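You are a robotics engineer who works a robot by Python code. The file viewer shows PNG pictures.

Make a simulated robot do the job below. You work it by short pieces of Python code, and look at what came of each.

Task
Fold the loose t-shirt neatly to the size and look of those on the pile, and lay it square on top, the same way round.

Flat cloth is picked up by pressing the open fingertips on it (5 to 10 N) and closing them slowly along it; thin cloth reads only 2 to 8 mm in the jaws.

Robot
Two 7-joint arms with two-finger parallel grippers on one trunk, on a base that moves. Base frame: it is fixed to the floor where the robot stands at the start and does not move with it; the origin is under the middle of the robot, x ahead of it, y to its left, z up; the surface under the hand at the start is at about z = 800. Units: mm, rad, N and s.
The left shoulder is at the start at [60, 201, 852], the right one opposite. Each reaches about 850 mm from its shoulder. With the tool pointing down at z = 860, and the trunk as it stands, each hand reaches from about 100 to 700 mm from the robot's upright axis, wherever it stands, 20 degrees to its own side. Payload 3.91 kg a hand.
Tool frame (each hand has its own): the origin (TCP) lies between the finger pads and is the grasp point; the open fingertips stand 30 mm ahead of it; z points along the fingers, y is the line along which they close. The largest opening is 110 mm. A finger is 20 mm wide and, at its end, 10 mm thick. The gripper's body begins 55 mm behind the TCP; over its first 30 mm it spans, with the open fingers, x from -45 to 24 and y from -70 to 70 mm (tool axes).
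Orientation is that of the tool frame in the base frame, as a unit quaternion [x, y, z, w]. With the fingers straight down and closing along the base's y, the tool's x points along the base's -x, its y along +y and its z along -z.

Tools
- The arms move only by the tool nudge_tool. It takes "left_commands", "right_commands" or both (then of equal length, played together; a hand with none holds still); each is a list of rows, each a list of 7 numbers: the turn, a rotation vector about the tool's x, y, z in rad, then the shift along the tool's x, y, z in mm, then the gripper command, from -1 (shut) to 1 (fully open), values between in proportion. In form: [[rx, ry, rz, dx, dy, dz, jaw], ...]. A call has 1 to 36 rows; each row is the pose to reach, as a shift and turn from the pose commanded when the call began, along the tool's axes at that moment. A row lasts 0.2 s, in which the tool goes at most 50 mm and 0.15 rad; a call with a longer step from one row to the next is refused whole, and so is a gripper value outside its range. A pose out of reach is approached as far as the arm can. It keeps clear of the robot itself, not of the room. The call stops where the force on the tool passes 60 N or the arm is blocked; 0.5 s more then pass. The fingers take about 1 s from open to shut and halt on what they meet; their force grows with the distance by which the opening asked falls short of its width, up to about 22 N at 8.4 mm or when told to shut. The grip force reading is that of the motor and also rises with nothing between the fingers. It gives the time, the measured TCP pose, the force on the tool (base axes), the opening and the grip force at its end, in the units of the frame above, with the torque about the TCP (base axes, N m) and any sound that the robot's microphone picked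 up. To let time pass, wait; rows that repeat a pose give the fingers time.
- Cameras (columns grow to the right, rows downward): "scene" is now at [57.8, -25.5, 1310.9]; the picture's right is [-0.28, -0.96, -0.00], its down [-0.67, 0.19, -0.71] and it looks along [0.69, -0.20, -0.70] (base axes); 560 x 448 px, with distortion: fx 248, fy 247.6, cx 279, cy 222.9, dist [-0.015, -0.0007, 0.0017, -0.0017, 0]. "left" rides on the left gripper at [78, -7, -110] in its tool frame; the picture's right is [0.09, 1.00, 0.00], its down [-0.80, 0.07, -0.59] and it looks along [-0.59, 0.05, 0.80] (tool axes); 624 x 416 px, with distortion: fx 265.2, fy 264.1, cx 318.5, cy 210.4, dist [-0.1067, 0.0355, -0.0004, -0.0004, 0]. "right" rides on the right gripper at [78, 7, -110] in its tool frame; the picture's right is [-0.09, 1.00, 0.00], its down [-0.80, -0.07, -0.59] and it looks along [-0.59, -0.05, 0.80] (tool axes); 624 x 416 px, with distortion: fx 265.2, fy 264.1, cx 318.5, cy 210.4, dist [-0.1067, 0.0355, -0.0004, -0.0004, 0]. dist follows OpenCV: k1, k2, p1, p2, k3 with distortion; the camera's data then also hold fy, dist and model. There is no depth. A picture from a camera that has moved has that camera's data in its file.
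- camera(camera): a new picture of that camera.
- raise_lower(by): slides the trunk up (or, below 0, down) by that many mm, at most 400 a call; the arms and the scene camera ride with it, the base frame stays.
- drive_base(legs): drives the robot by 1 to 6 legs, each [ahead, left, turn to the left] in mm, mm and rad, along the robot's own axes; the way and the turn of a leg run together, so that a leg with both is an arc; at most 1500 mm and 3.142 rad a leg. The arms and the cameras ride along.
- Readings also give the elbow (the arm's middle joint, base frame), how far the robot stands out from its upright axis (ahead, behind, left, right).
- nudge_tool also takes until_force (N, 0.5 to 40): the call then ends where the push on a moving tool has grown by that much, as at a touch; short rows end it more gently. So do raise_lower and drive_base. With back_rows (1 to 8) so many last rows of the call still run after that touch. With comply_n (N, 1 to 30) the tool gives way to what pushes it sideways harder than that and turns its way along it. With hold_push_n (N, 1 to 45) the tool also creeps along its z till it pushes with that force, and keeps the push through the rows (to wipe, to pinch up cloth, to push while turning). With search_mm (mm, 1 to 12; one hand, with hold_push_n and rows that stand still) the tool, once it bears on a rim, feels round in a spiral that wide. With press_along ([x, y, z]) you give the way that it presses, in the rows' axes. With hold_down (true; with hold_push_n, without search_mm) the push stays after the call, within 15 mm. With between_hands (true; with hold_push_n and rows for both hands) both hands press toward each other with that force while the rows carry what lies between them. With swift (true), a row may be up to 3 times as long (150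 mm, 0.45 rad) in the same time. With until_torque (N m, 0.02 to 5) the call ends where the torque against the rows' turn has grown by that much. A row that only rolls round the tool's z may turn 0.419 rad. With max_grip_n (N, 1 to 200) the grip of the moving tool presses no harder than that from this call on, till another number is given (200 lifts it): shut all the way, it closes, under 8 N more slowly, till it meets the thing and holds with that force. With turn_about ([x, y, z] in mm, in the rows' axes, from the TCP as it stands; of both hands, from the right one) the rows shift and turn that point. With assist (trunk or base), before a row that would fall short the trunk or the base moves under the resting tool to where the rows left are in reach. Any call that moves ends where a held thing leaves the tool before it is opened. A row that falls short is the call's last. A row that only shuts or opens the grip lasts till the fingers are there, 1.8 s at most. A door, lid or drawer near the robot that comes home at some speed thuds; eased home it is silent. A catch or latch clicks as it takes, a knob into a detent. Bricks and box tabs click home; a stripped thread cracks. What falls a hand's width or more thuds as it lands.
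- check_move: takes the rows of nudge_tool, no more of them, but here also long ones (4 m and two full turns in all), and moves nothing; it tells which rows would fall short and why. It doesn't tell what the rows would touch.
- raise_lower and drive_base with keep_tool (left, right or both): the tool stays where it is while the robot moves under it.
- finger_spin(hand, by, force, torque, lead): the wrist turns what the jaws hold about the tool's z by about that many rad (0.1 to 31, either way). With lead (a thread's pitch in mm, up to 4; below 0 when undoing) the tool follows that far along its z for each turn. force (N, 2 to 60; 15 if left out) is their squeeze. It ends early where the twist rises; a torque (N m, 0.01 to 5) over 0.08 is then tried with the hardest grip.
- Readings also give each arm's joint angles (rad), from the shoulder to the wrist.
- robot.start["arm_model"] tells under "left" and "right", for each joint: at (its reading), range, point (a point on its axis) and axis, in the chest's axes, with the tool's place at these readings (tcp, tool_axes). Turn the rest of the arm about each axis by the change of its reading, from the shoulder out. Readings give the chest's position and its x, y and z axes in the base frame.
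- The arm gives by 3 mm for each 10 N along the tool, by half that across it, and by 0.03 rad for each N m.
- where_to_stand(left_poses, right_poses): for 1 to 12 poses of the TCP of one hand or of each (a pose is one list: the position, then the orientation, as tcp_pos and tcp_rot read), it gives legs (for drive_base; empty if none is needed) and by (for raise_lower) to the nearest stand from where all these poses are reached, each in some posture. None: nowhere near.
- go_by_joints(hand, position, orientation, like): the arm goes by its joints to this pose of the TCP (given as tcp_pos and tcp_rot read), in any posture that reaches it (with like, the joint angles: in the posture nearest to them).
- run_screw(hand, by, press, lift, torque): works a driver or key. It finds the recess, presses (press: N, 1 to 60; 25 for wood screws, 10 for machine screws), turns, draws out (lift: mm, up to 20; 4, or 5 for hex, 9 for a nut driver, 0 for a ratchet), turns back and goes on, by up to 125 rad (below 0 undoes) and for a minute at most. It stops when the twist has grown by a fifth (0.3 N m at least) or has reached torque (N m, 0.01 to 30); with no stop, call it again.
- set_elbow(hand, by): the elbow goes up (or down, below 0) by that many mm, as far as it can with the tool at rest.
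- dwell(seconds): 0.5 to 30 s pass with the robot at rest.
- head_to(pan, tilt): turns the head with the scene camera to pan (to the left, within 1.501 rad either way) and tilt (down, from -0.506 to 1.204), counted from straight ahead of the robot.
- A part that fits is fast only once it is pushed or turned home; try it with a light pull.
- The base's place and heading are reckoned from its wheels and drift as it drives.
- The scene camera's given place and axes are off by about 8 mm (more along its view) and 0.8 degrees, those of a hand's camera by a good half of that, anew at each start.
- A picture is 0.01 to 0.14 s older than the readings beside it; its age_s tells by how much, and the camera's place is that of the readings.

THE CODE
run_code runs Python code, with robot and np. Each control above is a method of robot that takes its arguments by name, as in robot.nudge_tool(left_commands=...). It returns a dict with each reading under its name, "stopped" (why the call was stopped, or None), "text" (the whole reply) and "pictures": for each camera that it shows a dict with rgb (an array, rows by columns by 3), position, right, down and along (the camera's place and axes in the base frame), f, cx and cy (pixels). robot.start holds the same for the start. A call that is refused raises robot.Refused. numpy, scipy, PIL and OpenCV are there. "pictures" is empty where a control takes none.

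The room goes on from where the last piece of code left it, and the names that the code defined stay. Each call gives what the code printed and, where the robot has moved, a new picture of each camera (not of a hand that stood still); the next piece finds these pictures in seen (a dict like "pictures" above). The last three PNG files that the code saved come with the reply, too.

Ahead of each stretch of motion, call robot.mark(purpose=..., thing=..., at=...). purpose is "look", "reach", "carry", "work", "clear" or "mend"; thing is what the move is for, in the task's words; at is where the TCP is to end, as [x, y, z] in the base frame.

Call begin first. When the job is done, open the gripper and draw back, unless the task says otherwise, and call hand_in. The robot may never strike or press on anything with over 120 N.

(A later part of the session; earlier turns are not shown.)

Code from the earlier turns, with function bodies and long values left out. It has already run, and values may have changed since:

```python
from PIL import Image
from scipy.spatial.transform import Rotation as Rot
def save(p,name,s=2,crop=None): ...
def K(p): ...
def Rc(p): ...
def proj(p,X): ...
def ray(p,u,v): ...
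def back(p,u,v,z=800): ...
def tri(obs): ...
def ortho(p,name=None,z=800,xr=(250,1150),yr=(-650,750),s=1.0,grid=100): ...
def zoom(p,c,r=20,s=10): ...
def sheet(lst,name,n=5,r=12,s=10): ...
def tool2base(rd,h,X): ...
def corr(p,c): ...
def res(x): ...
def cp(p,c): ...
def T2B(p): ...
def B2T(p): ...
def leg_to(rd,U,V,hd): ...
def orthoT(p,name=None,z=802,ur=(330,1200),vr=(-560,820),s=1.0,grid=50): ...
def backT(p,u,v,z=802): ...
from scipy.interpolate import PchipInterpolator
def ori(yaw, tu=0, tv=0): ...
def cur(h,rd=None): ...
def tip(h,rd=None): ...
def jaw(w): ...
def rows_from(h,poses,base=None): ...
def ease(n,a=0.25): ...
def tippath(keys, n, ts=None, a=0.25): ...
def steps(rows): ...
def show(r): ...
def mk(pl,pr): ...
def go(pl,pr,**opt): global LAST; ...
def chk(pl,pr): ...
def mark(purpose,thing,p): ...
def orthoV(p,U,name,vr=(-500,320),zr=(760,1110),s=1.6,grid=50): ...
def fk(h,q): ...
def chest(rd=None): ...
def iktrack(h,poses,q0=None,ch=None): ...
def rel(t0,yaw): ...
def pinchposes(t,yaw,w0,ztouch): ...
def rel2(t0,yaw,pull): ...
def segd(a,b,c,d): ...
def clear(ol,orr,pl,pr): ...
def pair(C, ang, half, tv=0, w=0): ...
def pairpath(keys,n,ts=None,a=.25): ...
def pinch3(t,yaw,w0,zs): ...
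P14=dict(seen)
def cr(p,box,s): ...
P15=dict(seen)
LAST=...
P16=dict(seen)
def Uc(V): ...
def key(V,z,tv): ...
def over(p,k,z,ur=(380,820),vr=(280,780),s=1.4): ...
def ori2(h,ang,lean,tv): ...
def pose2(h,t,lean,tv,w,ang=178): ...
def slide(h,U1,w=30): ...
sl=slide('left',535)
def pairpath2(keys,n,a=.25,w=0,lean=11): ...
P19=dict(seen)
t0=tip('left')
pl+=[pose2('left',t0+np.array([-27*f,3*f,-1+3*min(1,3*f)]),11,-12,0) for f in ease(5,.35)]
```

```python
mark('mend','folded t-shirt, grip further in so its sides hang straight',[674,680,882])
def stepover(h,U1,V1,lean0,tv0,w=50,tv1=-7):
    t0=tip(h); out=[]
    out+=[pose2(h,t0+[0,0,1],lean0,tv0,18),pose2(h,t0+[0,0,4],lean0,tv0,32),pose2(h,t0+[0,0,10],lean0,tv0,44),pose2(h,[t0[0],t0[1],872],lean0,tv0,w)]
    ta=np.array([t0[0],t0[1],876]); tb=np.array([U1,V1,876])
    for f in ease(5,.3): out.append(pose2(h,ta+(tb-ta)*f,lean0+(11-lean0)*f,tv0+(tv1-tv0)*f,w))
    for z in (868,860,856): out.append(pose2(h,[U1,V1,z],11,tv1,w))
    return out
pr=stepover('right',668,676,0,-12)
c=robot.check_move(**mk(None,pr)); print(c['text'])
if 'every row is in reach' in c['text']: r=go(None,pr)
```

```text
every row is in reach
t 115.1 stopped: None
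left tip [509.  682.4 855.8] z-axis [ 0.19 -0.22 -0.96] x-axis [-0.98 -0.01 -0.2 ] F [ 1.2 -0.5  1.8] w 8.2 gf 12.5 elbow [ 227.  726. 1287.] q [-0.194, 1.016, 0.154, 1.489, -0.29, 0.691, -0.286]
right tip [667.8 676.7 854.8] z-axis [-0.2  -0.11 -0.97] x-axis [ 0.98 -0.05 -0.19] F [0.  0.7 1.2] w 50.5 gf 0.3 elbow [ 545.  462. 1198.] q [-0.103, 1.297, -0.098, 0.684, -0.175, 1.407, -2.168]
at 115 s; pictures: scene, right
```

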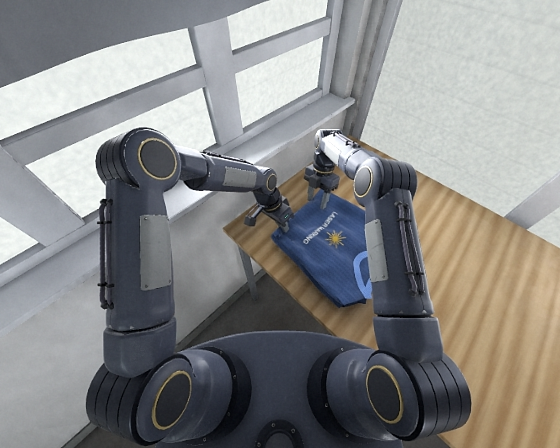

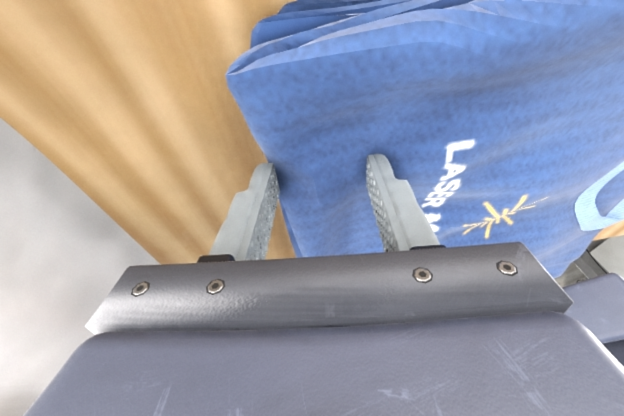

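```python
P20=dict(seen)
save(P20['right'],'a.png',4,(190,0,490,260))
Image.fromarray(np.hstack([over(P20['scene'],'scene',850,(420,800),(480,760),2.4),over(P20['right'],'right',850,(420,800),(480,760),2.4)])).save('b.png')
```

```text
at 115 s; pictures: a.png, b.png
```

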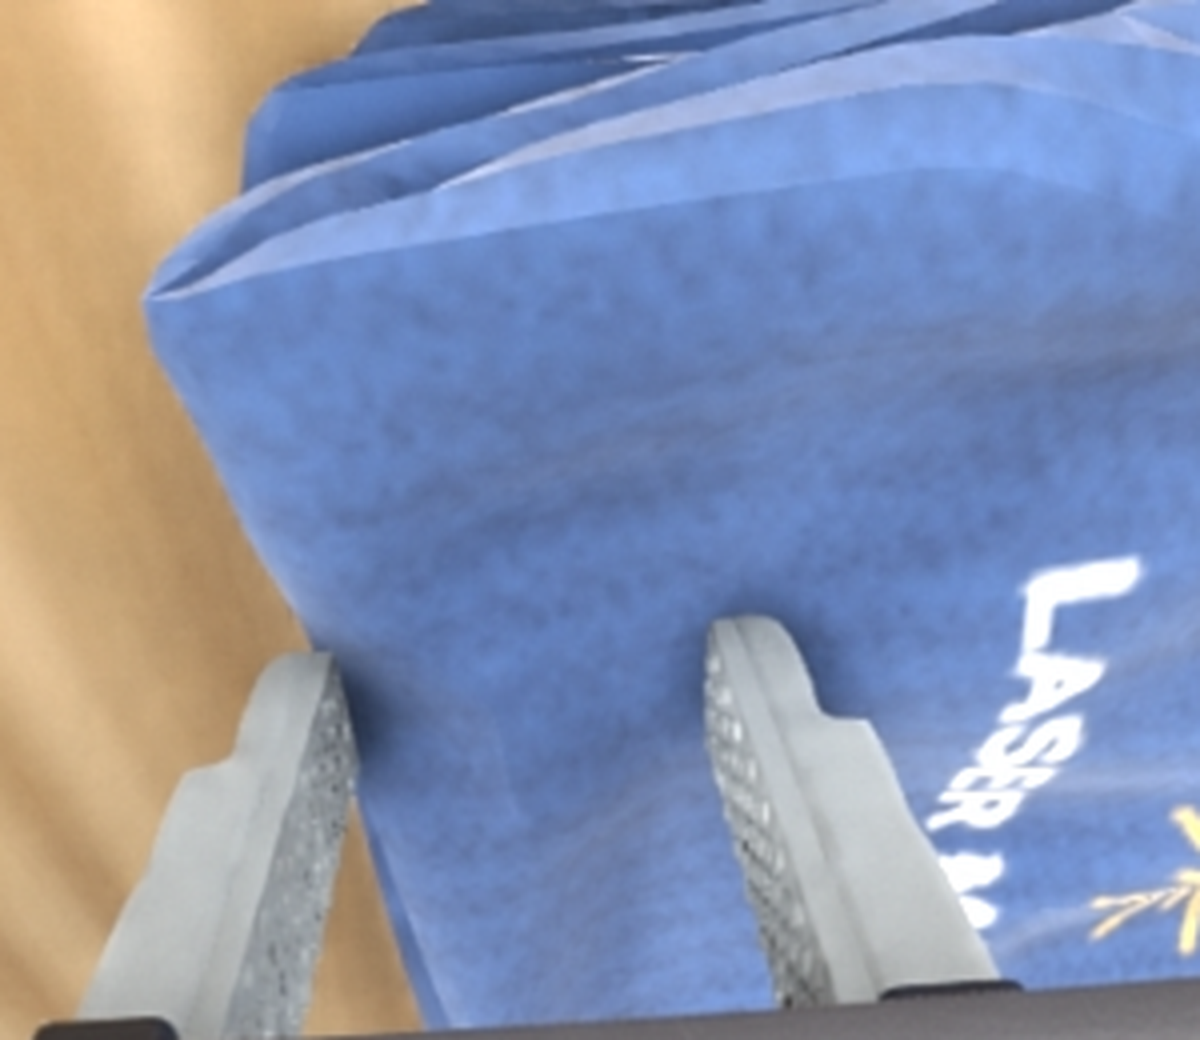

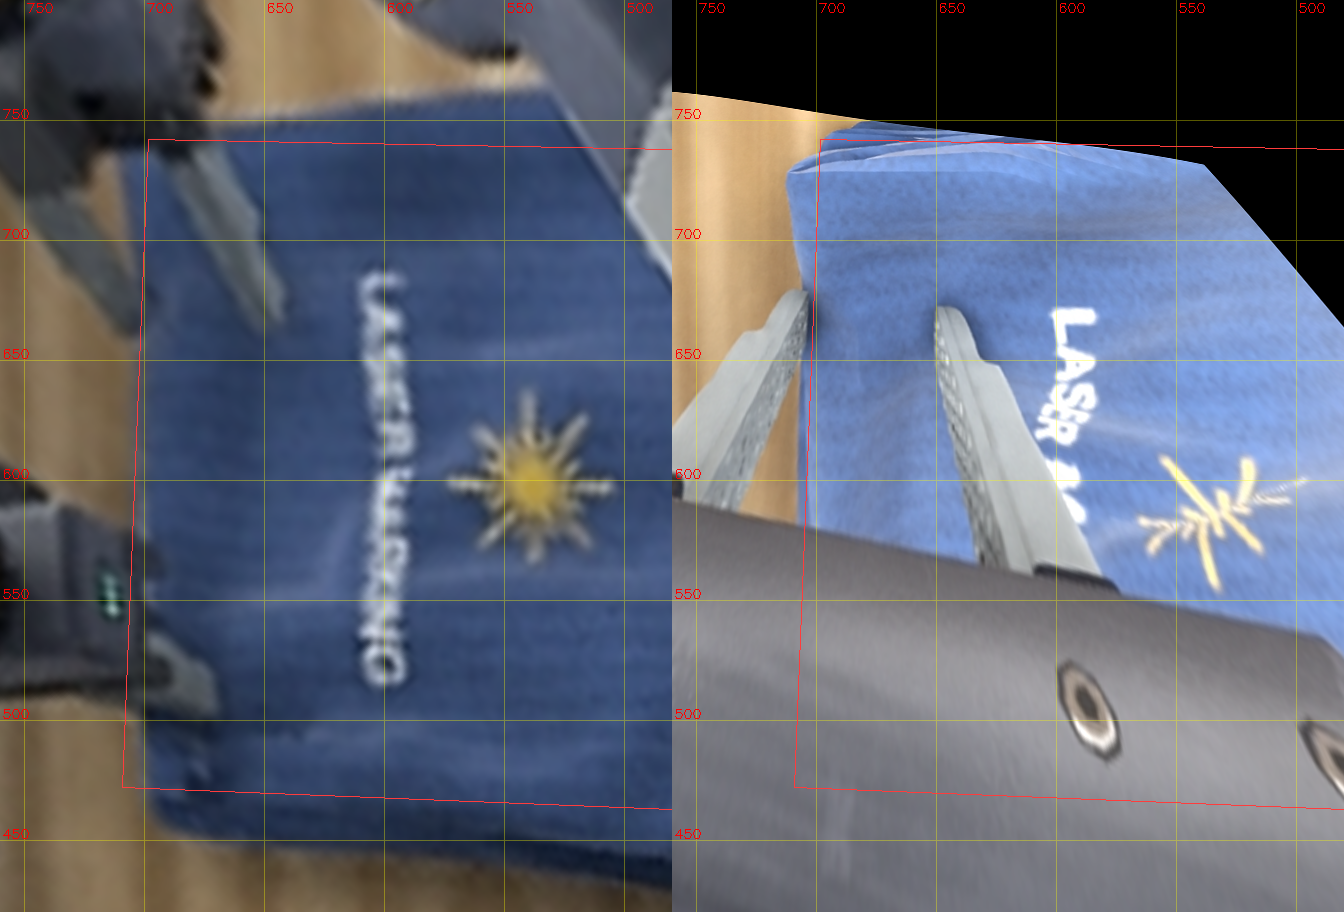

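```python
def orthoPlane(p,O,ex,name=None,xr=(-200,200),zr=(820,1240),s=1.6,grid=50):
    ex=np.array(ex,float); ex/=np.linalg.norm(ex); ez=np.array([0,0,1.]); n=np.cross(ez,ex)
    M=np.array([ez,ex,n]); q=dict(p)
    q['position']=M@(B2T(p['position'])-np.array([O[0],O[1],0]))
    for k in ('right','down','along'): q[k]=M@B2T(p[k])
    return ortho(q,name,0,zr,xr,s,grid)
e=np.array([-161.1,161.3,0]); nrm=np.array([-1,-1,0])/2**.5
a=orthoPlane(cp(P15['scene'],'scene'),np.array([596.5,-93.6,0])+22*nrm,e)
b=orthoPlane(cp(P16['scene'],'scene'),np.array([600,329.4,0])+22*nrm,[-159.4,163.4,0])
Image.fromarray(np.hstack([a,b])).save('a.png')
for nm_,P,k,uv,U0 in (('R collar',P14,'right',(343,47),477.2),('R hem',P14,'right',(296,59),477.2),('L collar',P14,'left',(297,62),705.4),('L hem',P14,'left',(335,61),705.4)):
    print(nm_,[ (backT(cp(P[k],k),*uv,z)[:2]-[U0,-95]).round() for z in (865,900)])
```

```text
R collar [array([-41.,  38.]), array([-43.,  35.])]
R hem [array([-31., -31.]), array([-34., -28.])]
L collar [array([30., 32.]), array([34., 30.])]
L hem [array([ 36., -25.]), array([ 39., -23.])]
at 115 s; pictures: a.png
```

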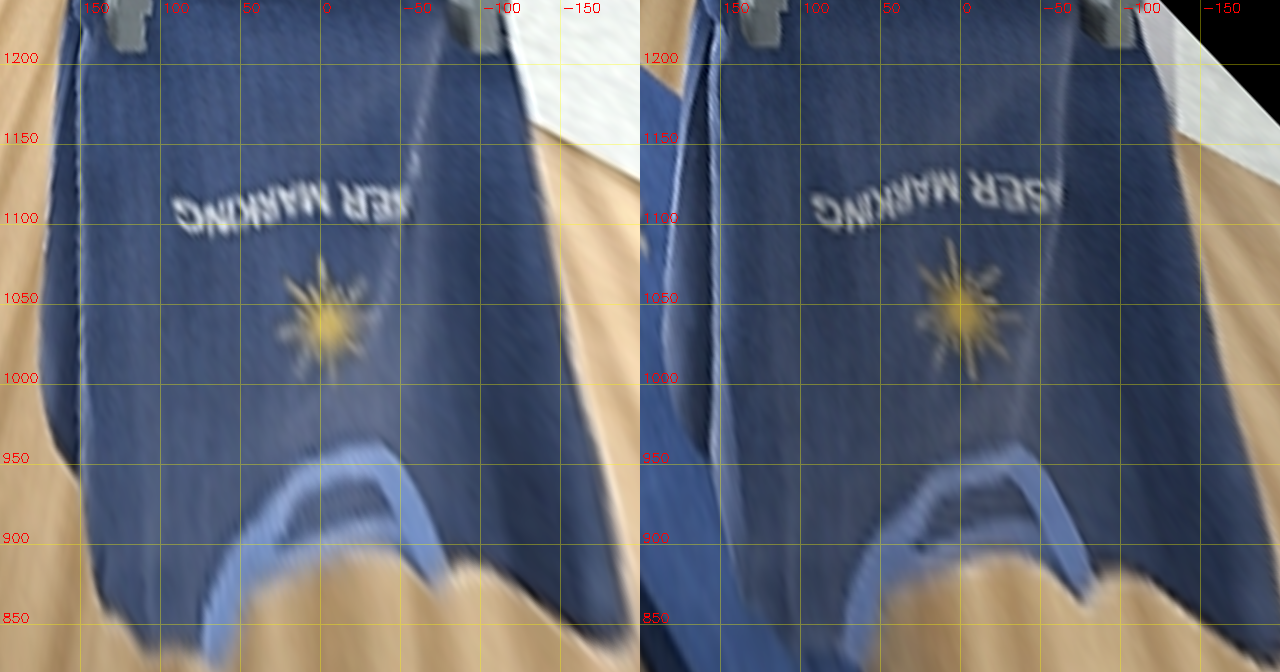

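```python
show(LAST)
def hop(h,U1,V1,lean0,tv0,lean1,tv1,w=50,zt=874,zs=(866,859,855)):
    t0=tip(h); out=[pose2(h,[t0[0],t0[1],z],lean0,tv0,w) for z in (t0[2]+7,zt-3)]
    ta=np.array([t0[0],t0[1],zt]); tb=np.array([U1,V1,zt])
    for f in ease(5,.3): out.append(pose2(h,ta+(tb-ta)*f,lean0+(lean1-lean0)*f,tv0+(tv1-tv0)*f,w))
    return out+[pose2(h,[U1,V1,z],lean1,tv1,w) for z in zs]
pr=hop('right',710,677,11,-7,5,-5,52)
print(robot.check_move(**mk(None,pr))['text'])
def pairpath3(keys,n,a=.25,w=0):
    k=np.array(keys,float)   # U,V,Z,half,tv,lean,toe
    d=np.r_[0,np.cumsum(np.linalg.norm(np.diff(k[:,:4],axis=0),axis=1)+1e-3)]; f=PchipInterpolator(d/d[-1],k)
    e=Rot.from_euler('z',-2,degrees=True).apply([1,0,0]); A=[];B=[]
    for q in f(ease(n,a)):
        A.append(pose2('left',q[:3]-e*q[3],q[5],q[4],w,178-q[6])); B.append(pose2('right',q[:3]+e*q[3],q[5],q[4],w,178+q[6]))
    return A,B
for half,lean in ((40,22),(48,20)):
    A,B=pairpath3([[603,678,853,108,-5,5,0],[602,630,915,95,-5,8,8],[600,555,990,70,-4,15,12],[596,450,1075,half,-2,lean,12],[593,365,1130,half,0,lean,12],[593,355,1155,half,0,lean,12]],24)
    print(half,lean,robot.check_move(**mk(A,B))['text'])
```

```text
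t 115.1 stopped: None
left tip [509.  682.4 855.8] z-axis [ 0.19 -0.22 -0.96] x-axis [-0.98 -0.01 -0.2 ] F [ 1.2 -0.5  1.8] w 8.2 gf 12.5 elbow [ 227.  726. 1287.] q [-0.194, 1.016, 0.154, 1.489, -0.29, 0.691, -0.286]
right tip [667.8 676.7 854.8] z-axis [-0.2  -0.11 -0.97] x-axis [ 0.98 -0.05 -0.19] F [0.  0.7 1.2] w 50.5 gf 0.3 elbow [ 545.  462. 1198.] q [-0.103, 1.297, -0.098, 0.684, -0.175, 1.407, -2.168]
every row is in reach
40 22 every row is in reach
48 20 every row is in reach
at 115 s; pictures: scene
```

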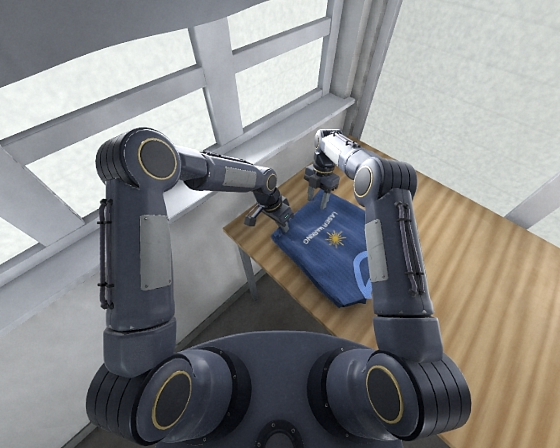

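```python
mark('mend','folded t-shirt, take the fold corners to hang its sides in',[713,680,885])
r=go(None,pr)
```

```text
t 117.8 stopped: None
left tip [509.  682.3 855.8] z-axis [ 0.19 -0.22 -0.96] x-axis [-0.98 -0.   -0.19] F [ 1.  -0.5  1.8] w 8.2 gf 12.7 elbow [ 227.  726. 1287.] q [-0.194, 1.016, 0.154, 1.489, -0.29, 0.691, -0.286]
right tip [710.3 676.3 854.4] z-axis [-0.09 -0.09 -0.99] x-axis [ 1.   -0.04 -0.08] F [-0.1  0.4  0.3] w 50.4 gf 0.2 elbow [ 548.  462. 1192.] q [-0.087, 1.311, -0.127, 0.625, -0.225, 1.356, -2.192]
at 118 s; pictures: scene, right
```

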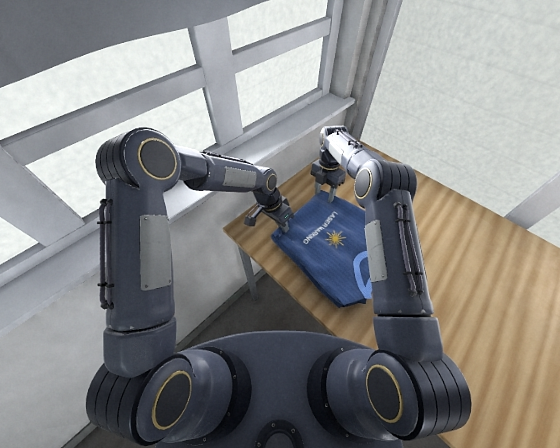

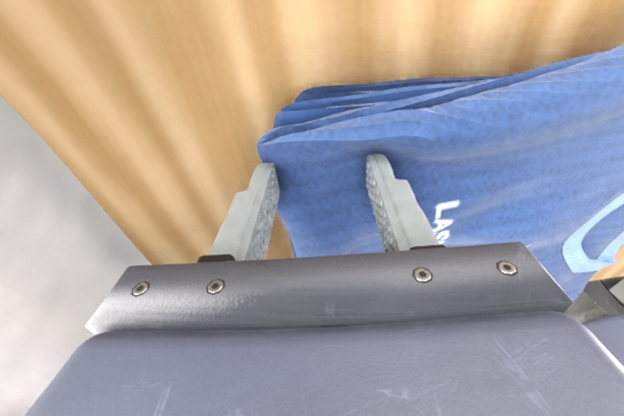

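```python
def pinch4(h,U,V,lean,tv,w0,zs):
    ws=list(np.arange(w0-5,14,-5.))+[0,0,0]
    return [pose2(h,[U,V,z],lean,tv,w0) for z in zs]+[pose2(h,[U,V,zs[-1]],lean,tv,w) for w in ws]
r=go(None,pinch4('right',710,675,4,-2,51,[852,850,850,850]),hold_push_n=6)
```

```text
t 126.0 stopped: None
left tip [509.  682.4 855.7] z-axis [ 0.19 -0.22 -0.96] x-axis [-0.98 -0.   -0.19] F [ 1.  -0.3  1.9] w 8.2 gf 12.9 elbow [ 227.  727. 1287.] q [-0.194, 1.018, 0.154, 1.487, -0.29, 0.693, -0.286]
right tip [710.1 674.1 848.4] z-axis [-0.07 -0.03 -1.  ] x-axis [ 1.   -0.03 -0.07] F [-0.   0.3  4.7] w 8.2 gf 22.0 elbow [ 552.  450. 1208.] q [-0.073, 1.255, -0.113, 0.75, -0.222, 1.229, -2.203]
at 126 s; pictures: scene, right
```

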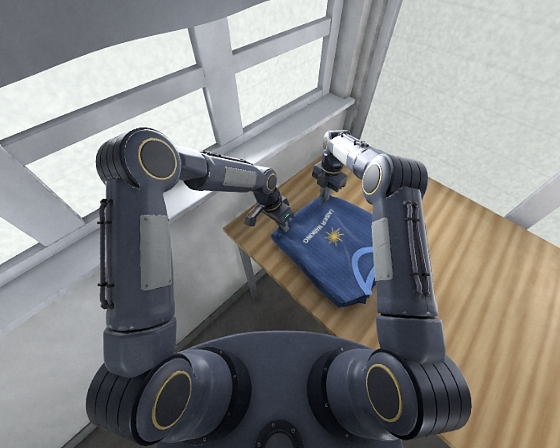

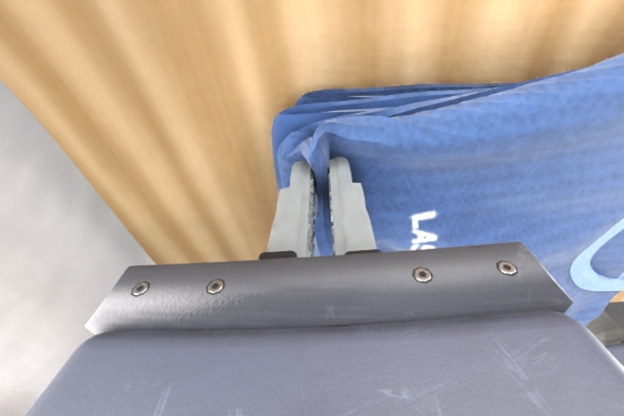

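```python
P21=dict(seen); show(LAST)
save(P21['right'],'a.png',7,(255,75,435,205))
Image.fromarray(np.hstack([over(P21['scene'],'scene',850,(380,820),(300,760),1.6),over(P21['right'],'right',850,(380,820),(300,760),1.6)])).save('b.png')
```

```text
t 126.0 stopped: None
left tip [509.  682.4 855.7] z-axis [ 0.19 -0.22 -0.96] x-axis [-0.98 -0.   -0.19] F [ 1.  -0.3  1.9] w 8.2 gf 12.9 elbow [ 227.  727. 1287.] q [-0.194, 1.018, 0.154, 1.487, -0.29, 0.693, -0.286]
right tip [710.1 674.1 848.4] z-axis [-0.07 -0.03 -1.  ] x-axis [ 1.   -0.03 -0.07] F [-0.   0.3  4.7] w 8.2 gf 22.0 elbow [ 552.  450. 1208.] q [-0.073, 1.255, -0.113, 0.75, -0.222, 1.229, -2.203]
at 126 s; pictures: a.png, b.png
```

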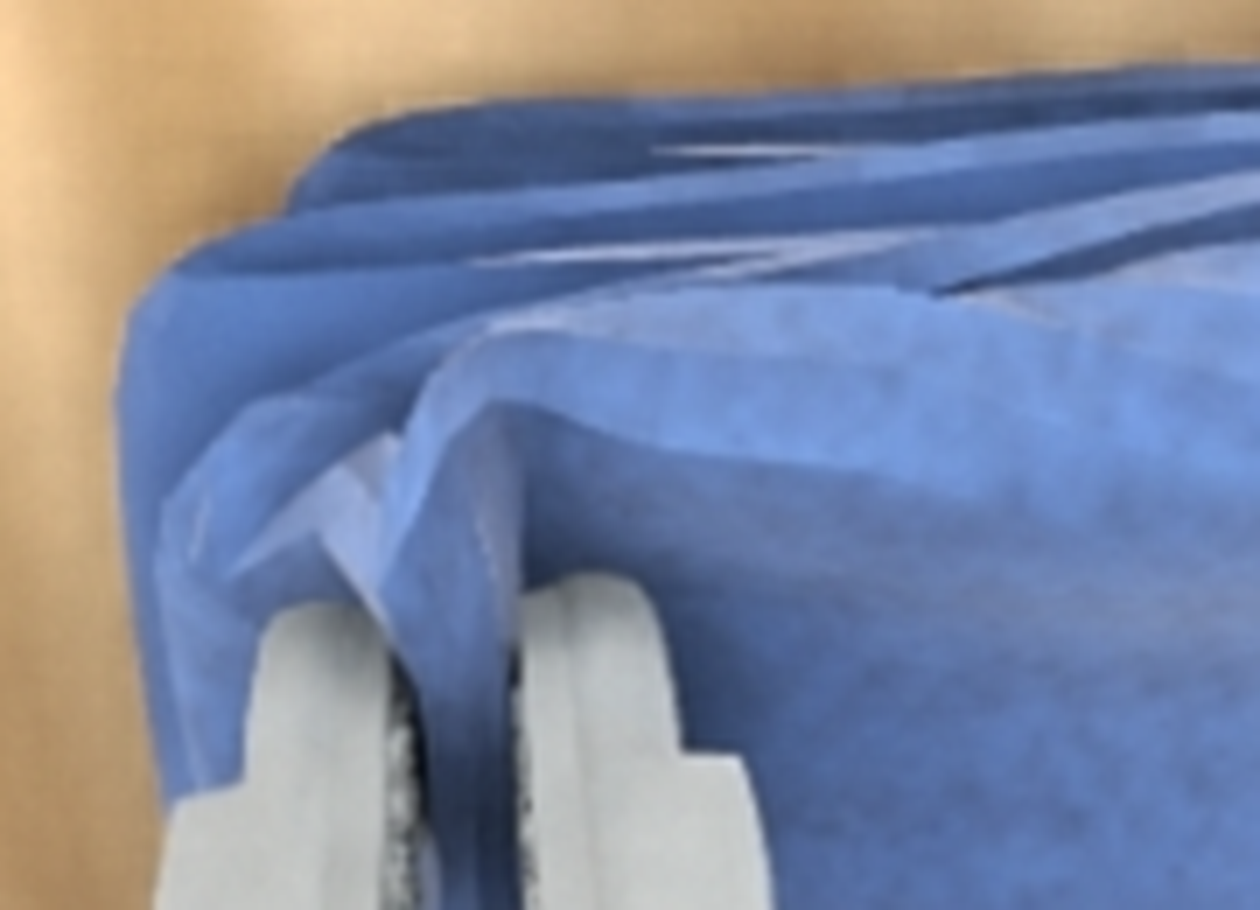

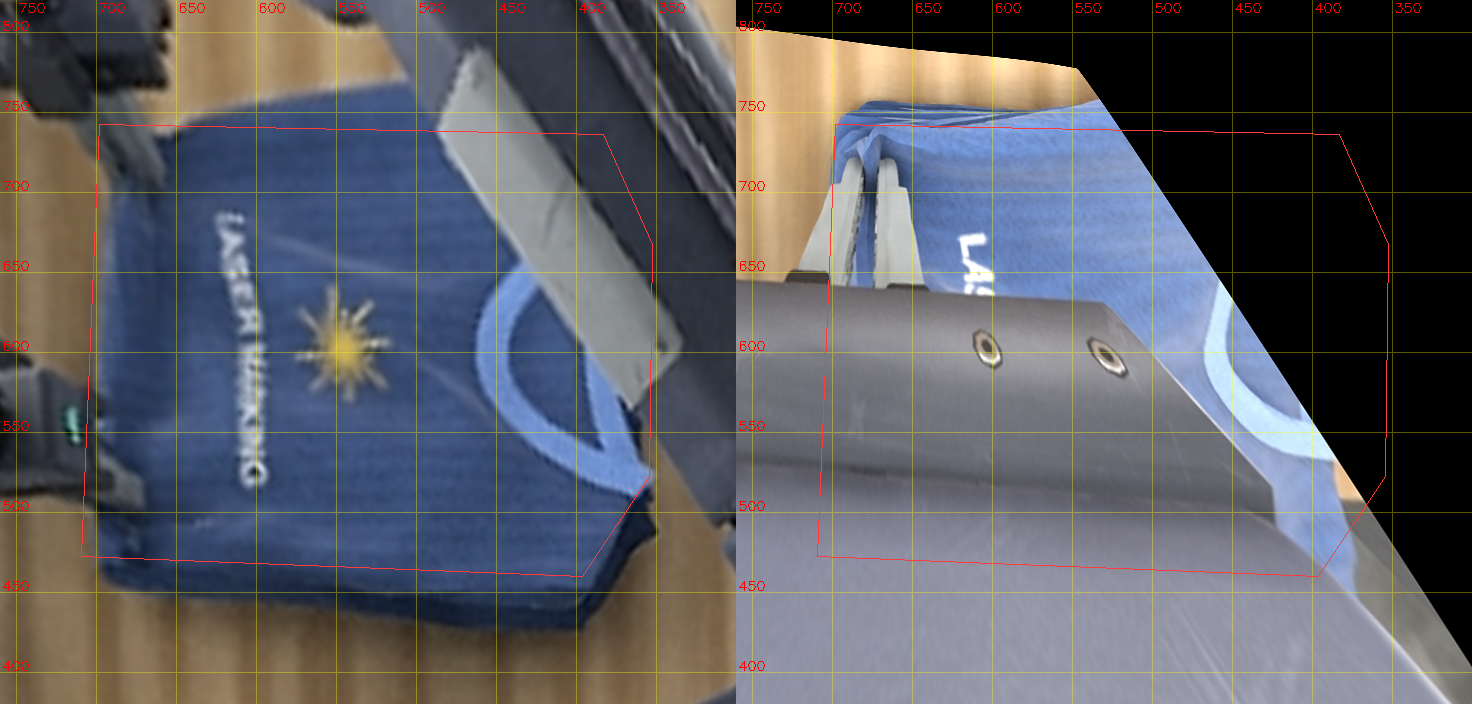

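```python
mark('mend','folded t-shirt, let go of the fold',[713,640,980])
t0=tip('right')
pr=[pose2('right',t0+[0,0,-1],4,-2,w) for w in (14,20,26,32,38,44,50,54,54)]
r=go(None,pr,hold_push_n=4)
l0=tip('left'); r0=tip('right')
ks=[(1,0,16),(5,0,26),(11,1,34),(15,5,38),(17,16,42),(16,35,46)]
pl=[pose2('left',l0+[0,dv,dz],11,-12,w) for dv,dz,w in ks]
pr=[pose2('right',r0+[0,0,dz],4,-2,54) for dz in (1,3,7,14,26,43)]
la=l0+[0,16,35]; ra=r0+[0,0,43]
for f in ease(10,.3):
    g=min(1,f*1.6)
    pl.append(pose2('left',[la[0]+(470-la[0])*f,la[1]+(560-la[1])*f,la[2]+(1010-la[2])*g],11*(1-f),-12*(1-f),46+8*f))
    pr.append(pose2('right',[ra[0]+(735-ra[0])*f,ra[1]+(550-ra[1])*f,ra[2]+(1010-ra[2])*g],4*(1-f),-2*(1-f),54))
c=robot.check_move(**mk(pl,pr)); print(c['text'])
if 'every row is in reach' in c['text']: r=go(pl,pr)
```

```text
t 128.6 stopped: None
left tip [508.9 682.4 855.8] z-axis [ 0.19 -0.22 -0.96] x-axis [-0.98 -0.   -0.19] F [ 1.3 -0.6  1.7] w 8.2 gf 12.8 elbow [ 227.  726. 1287.] q [-0.194, 1.016, 0.154, 1.489, -0.29, 0.691, -0.286]
right tip [709.9 675.  846.7] z-axis [-0.07 -0.03 -1.  ] x-axis [ 1.   -0.04 -0.07] F [-0.1  2.5  3.6] w 53.7 gf 0.0 elbow [ 552.  451. 1208.] q [-0.077, 1.257, -0.115, 0.752, -0.223, 1.223, -2.192]
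every row is in reach
t 132.8 stopped: None
left tip [ 471.8  559.3 1009.3] z-axis [-0.01 -0.   -1.  ] x-axis [-1.    0.03  0.01] F [ 0.  -0.2  0. ] w 54.0 gf 0.1 elbow [ 196.  611. 1383.] q [-0.682, 0.75, 0.099, 1.557, -0.356, 1.117, 0.159]
right tip [ 735.   550.2 1008.2] z-axis [-0.01 -0.   -1.  ] x-axis [ 1.   -0.04 -0.01] F [-0.3  0.4 -0.1] w 54.2 gf 0.1 elbow [ 529.  335. 1342.] q [-0.037, 0.721, -0.124, 1.164, -0.281, 1.255, -2.295]
at 133 s; pictures: scene, right, left
```

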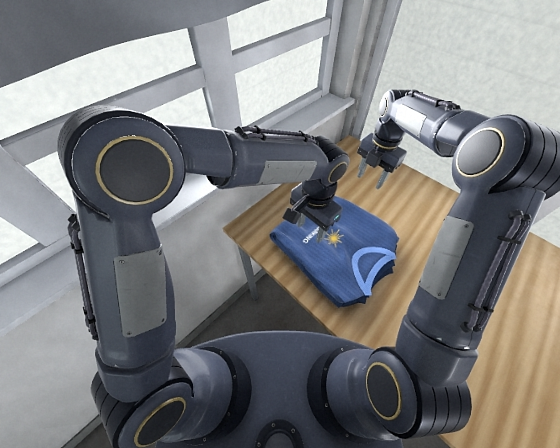

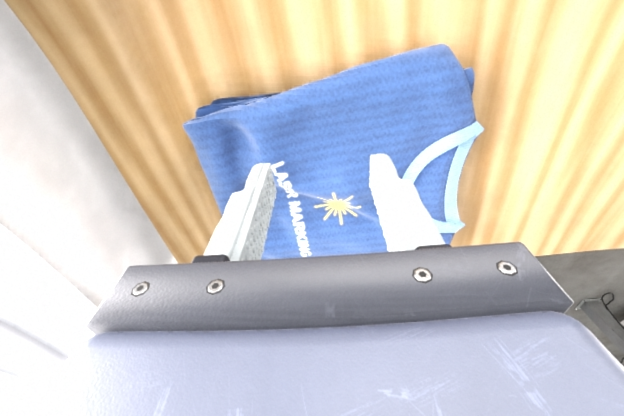

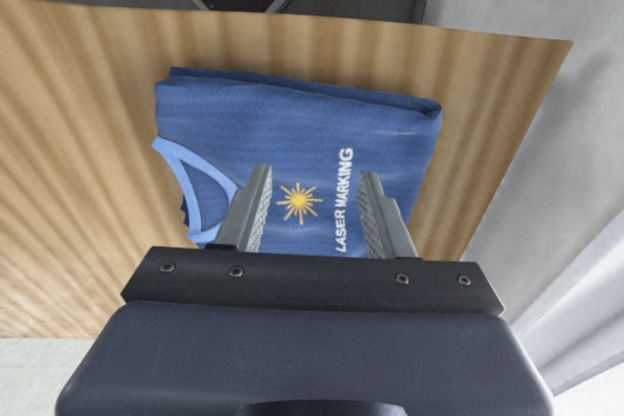

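```python
P22=dict(seen)
Image.fromarray(np.hstack([over(P22['left'],'left',845,(380,820),(300,760),1.5),over(P22['right'],'right',845,(380,820),(300,760),1.5)])).save('a.png')
Image.fromarray(np.hstack([over(P22['scene'],'scene',845,(380,820),(300,760),1.4),cr(P22['scene'],(255,170,409,324),4)])).save('b.png')
```

```text
at 133 s; pictures: a.png, b.png
```

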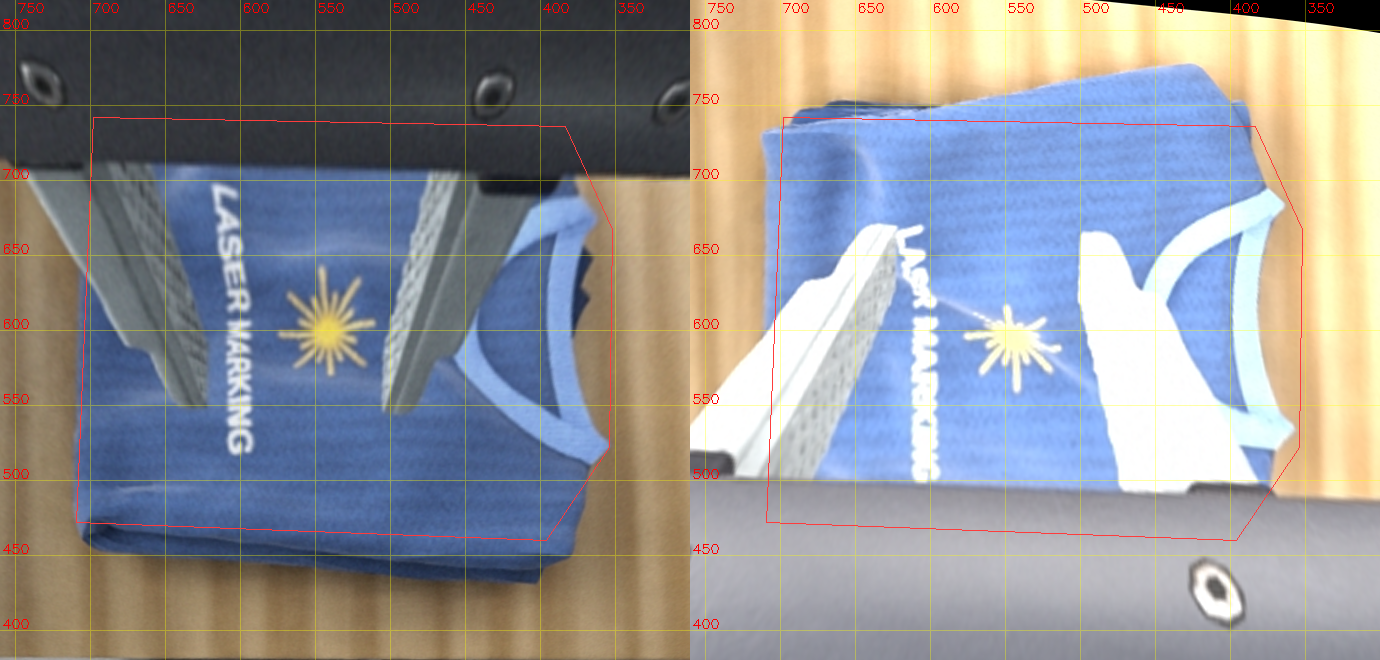

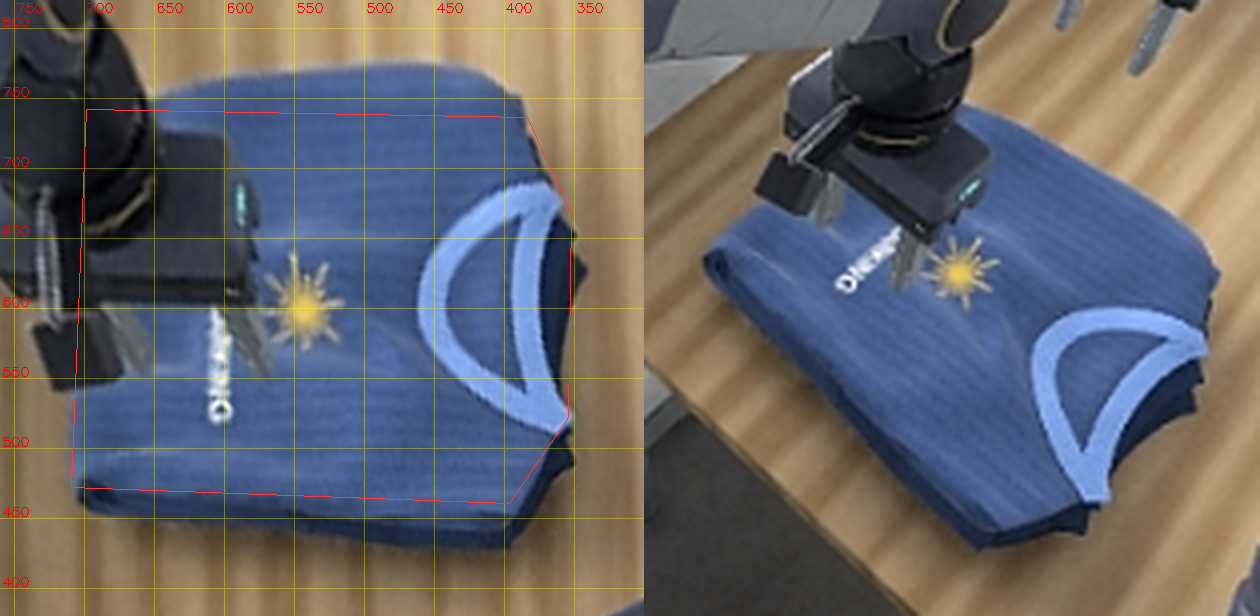

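```python
mark('mend','t-shirt shoulders, to draw it off the pile and refold',[503,389,895])
l0=tip('left'); r0=tip('right')
pl=tippath([[*l0,-2,0,0,54],[495,430,945,-70,0,0,52],[503,389,890,-90,0,0,52],[503,389,868,-90,0,0,52]],16,ts=[0,.6,.9,1])
pr=tippath([[*r0,178,0,0,54],[712,440,945,110,0,0,52],[703,404,890,90,0,0,52],[703,404,868,90,0,0,52]],16,ts=[0,.6,.9,1])
a=tippath([[503,389,850,-90,0,0,0],[503,330,868,-90,0,0,0],[503,215,838,-90,0,0,0]],10)
b=tippath([[703,404,850,90,0,0,0],[703,342,868,90,0,0,0],[703,218,838,90,0,0,0]],10)
print([steps(v) for v in mk(pl,pr).values()])
c=robot.check_move(**mk(pl+a,pr+b)); print(c['text'])
if 'every row is in reach' in c['text']: r=go(pl,pr)
```

```text
[(np.float64(20.2), 0.169), (np.float64(19.0), 0.169)]
every row is in reach
Traceback (most recent call last):
  File "code66", line 10, in <module>
    if 'every row is in reach' in c['text']: r=go(pl,pr)
                                               ~~^^^^^^^
  File "code10", line 46, in go
    r=robot.nudge_tool(**mk(pl,pr),**opt); LAST=r; show(r); return r
Refused: row 4 steps farther than a row can; nothing moved
at 133 s; pictures: scene
```

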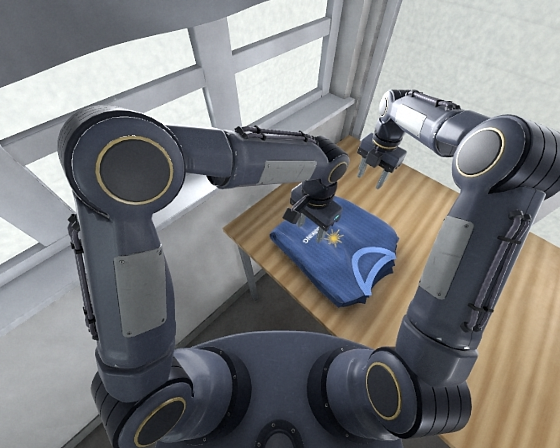

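```python
pl=tippath([[*l0,-2,0,0,54],[495,430,945,-70,0,0,52],[503,389,890,-90,0,0,52],[503,389,868,-90,0,0,52]],19,ts=[0,.6,.9,1])
pr=tippath([[*r0,178,0,0,54],[712,440,945,110,0,0,52],[703,404,890,90,0,0,52],[703,404,868,90,0,0,52]],19,ts=[0,.6,.9,1])
print([steps(v) for v in mk(pl,pr).values()])
r=go(pl,pr)
```

```text
[(np.float64(17.0), 0.146), (np.float64(16.1), 0.146)]
t 137.2 stopped: None
left tip [503.  389.2 867.3] z-axis [-0.  0. -1.] x-axis [-0.  1.  0.] F [0.3 0.  0. ] w 54.0 gf 0.0 elbow [ 314.  561. 1283.] q [-0.771, 1.232, 0.396, 1.443, -0.719, 0.962, -0.82]
right tip [703.8 403.3 867.6] z-axis [ 0.01  0.   -1.  ] x-axis [ 0. -1. -0.] F [ 0.  -0.2 -0.5] w 51.1 gf 0.1 elbow [ 526.  322. 1350.] q [-0.024, 0.677, -0.508, 1.74, -0.033, 0.651, -1.138]
at 137 s; pictures: scene, right, left
```

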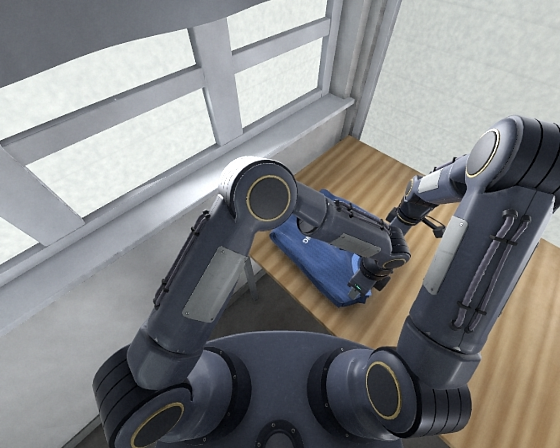

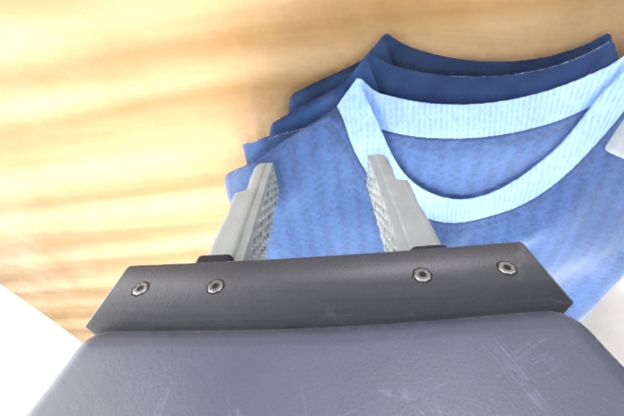

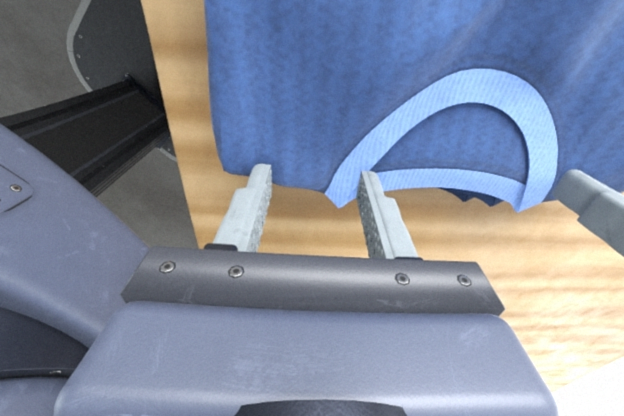

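```python
P23=dict(seen)
Image.fromarray(np.hstack([over(P23['left'],'left',846,(420,800),(320,480),2.6),over(P23['right'],'right',846,(420,800),(320,480),2.6)])).save('a.png')
save(P23['right'],'b.png',5,(210,25,430,210))
```

```text
at 137 s; pictures: a.png, b.png
```

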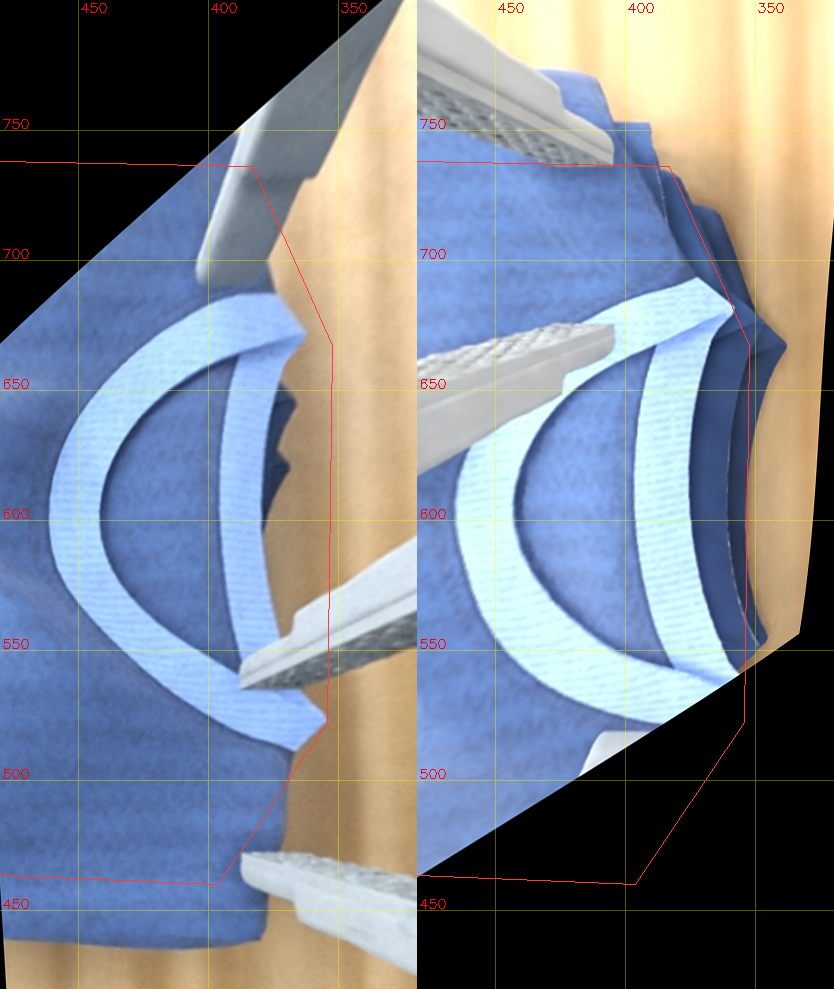

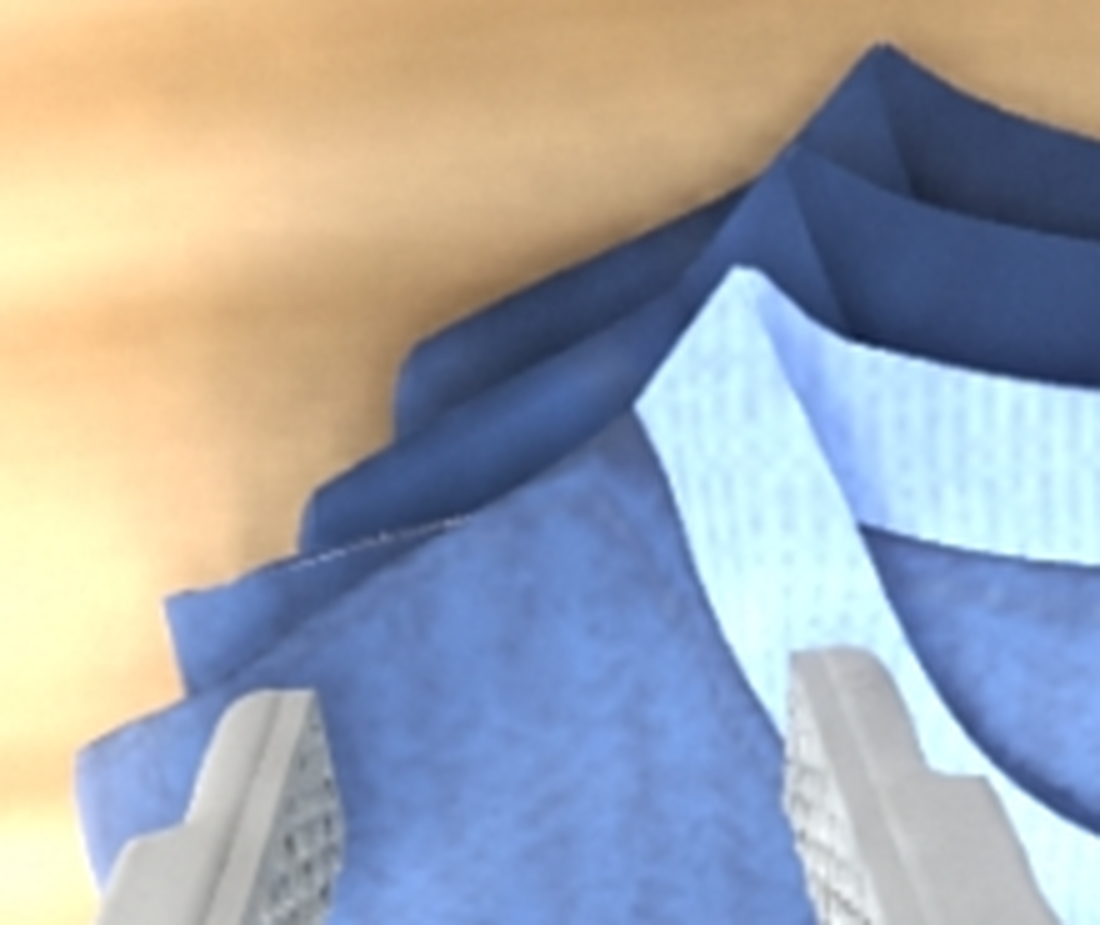

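```python
def pinchU(yaw,Uin,sgn,V,w0,zs,ws):
    R=ori(yaw); P=lambda w,z:np.array([Uin+sgn*max(w,4)/2,V,z+30.])
    return [(P(w0,z),R,w0) for z in zs]+[(P(w,zs[-1]),R,w) for w in ws]
zs=[862,856,850,846,846,846]; ws=[37,32,27,22,17,12,6,0,0,0]
r=go(pinchU(-90,513,-1,393,42,zs,ws),pinchU(90,686,1,407,42,zs,ws),hold_push_n=5)
l0=tip('left'); r0=tip('right')
r=go(tippath([[*l0,-90,0,0,0],[l0[0],378,872,-90,0,0,0]],5,a=.4),tippath([[*r0,90,0,0,0],[r0[0],388,872,90,0,0,0]],5,a=.4))
```

```text
t 140.5 stopped: None
left tip [509.7 392.5 846.4] z-axis [-0. -0. -1.] x-axis [-0.  1. -0.] F [-2.8  0.2  5. ] w 7.2 gf 2.6 elbow [ 323.  560. 1269.] q [-0.763, 1.279, 0.379, 1.417, -0.735, 0.93, -0.831]
right tip [689.6 407.7 845.7] z-axis [ 0.01  0.   -1.  ] x-axis [-0. -1. -0.] F [3.3 0.7 5.3] w 8.0 gf 19.8 elbow [ 531.  332. 1342.] q [-0.021, 0.717, -0.494, 1.778, -0.026, 0.579, -1.117]
t 142.3 stopped: None
left tip [510.2 378.9 869.9] z-axis [ 0.  0. -1.] x-axis [0.01 1.   0.  ] F [ 0.1 -0.1 -0.1] w 4.5 gf 22.1 elbow [ 317.  553. 1280.] q [-0.794, 1.248, 0.4, 1.405, -0.716, 0.977, -0.826]
right tip [688.2 387.5 870.2] z-axis [-0.01 -0.   -1.  ] x-axis [-0. -1.  0.] F [-0.3  0.8 -0.4] w 7.9 gf 19.4 elbow [ 520.  310. 1359.] q [-0.014, 0.63, -0.508, 1.806, -0.049, 0.637, -1.145]
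at 142 s; pictures: scene, right, left
```

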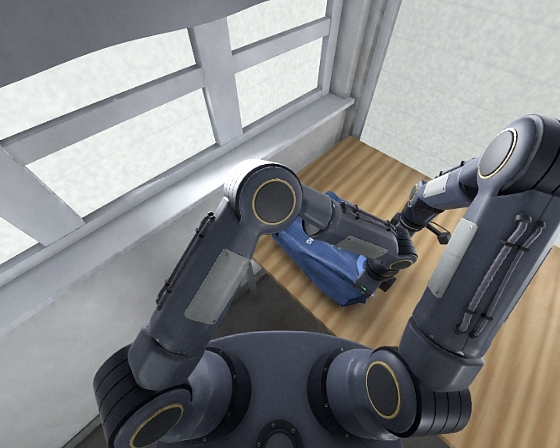

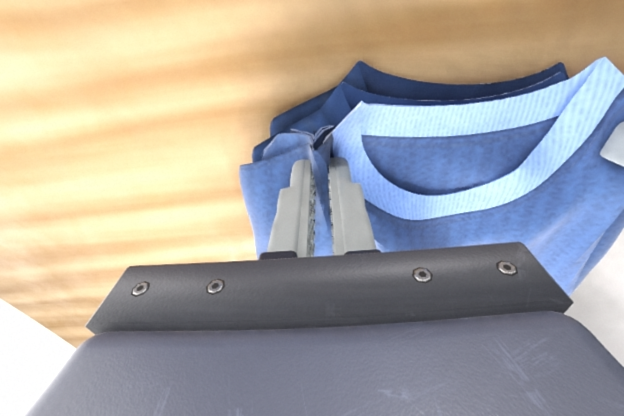

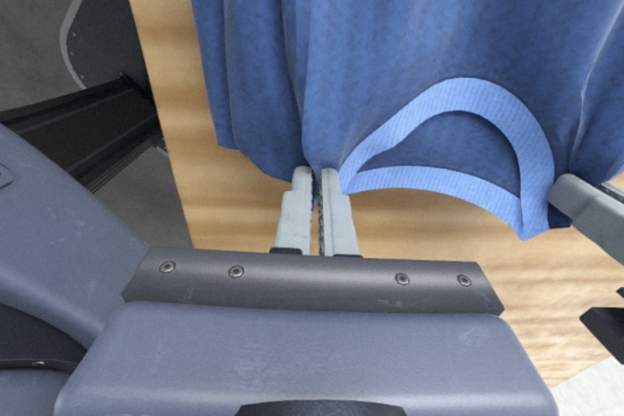

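```python
P24=dict(seen)
save(P24['right'],'b.png',8,(230,75,390,195))
```

```text
at 142 s; pictures: b.png
```

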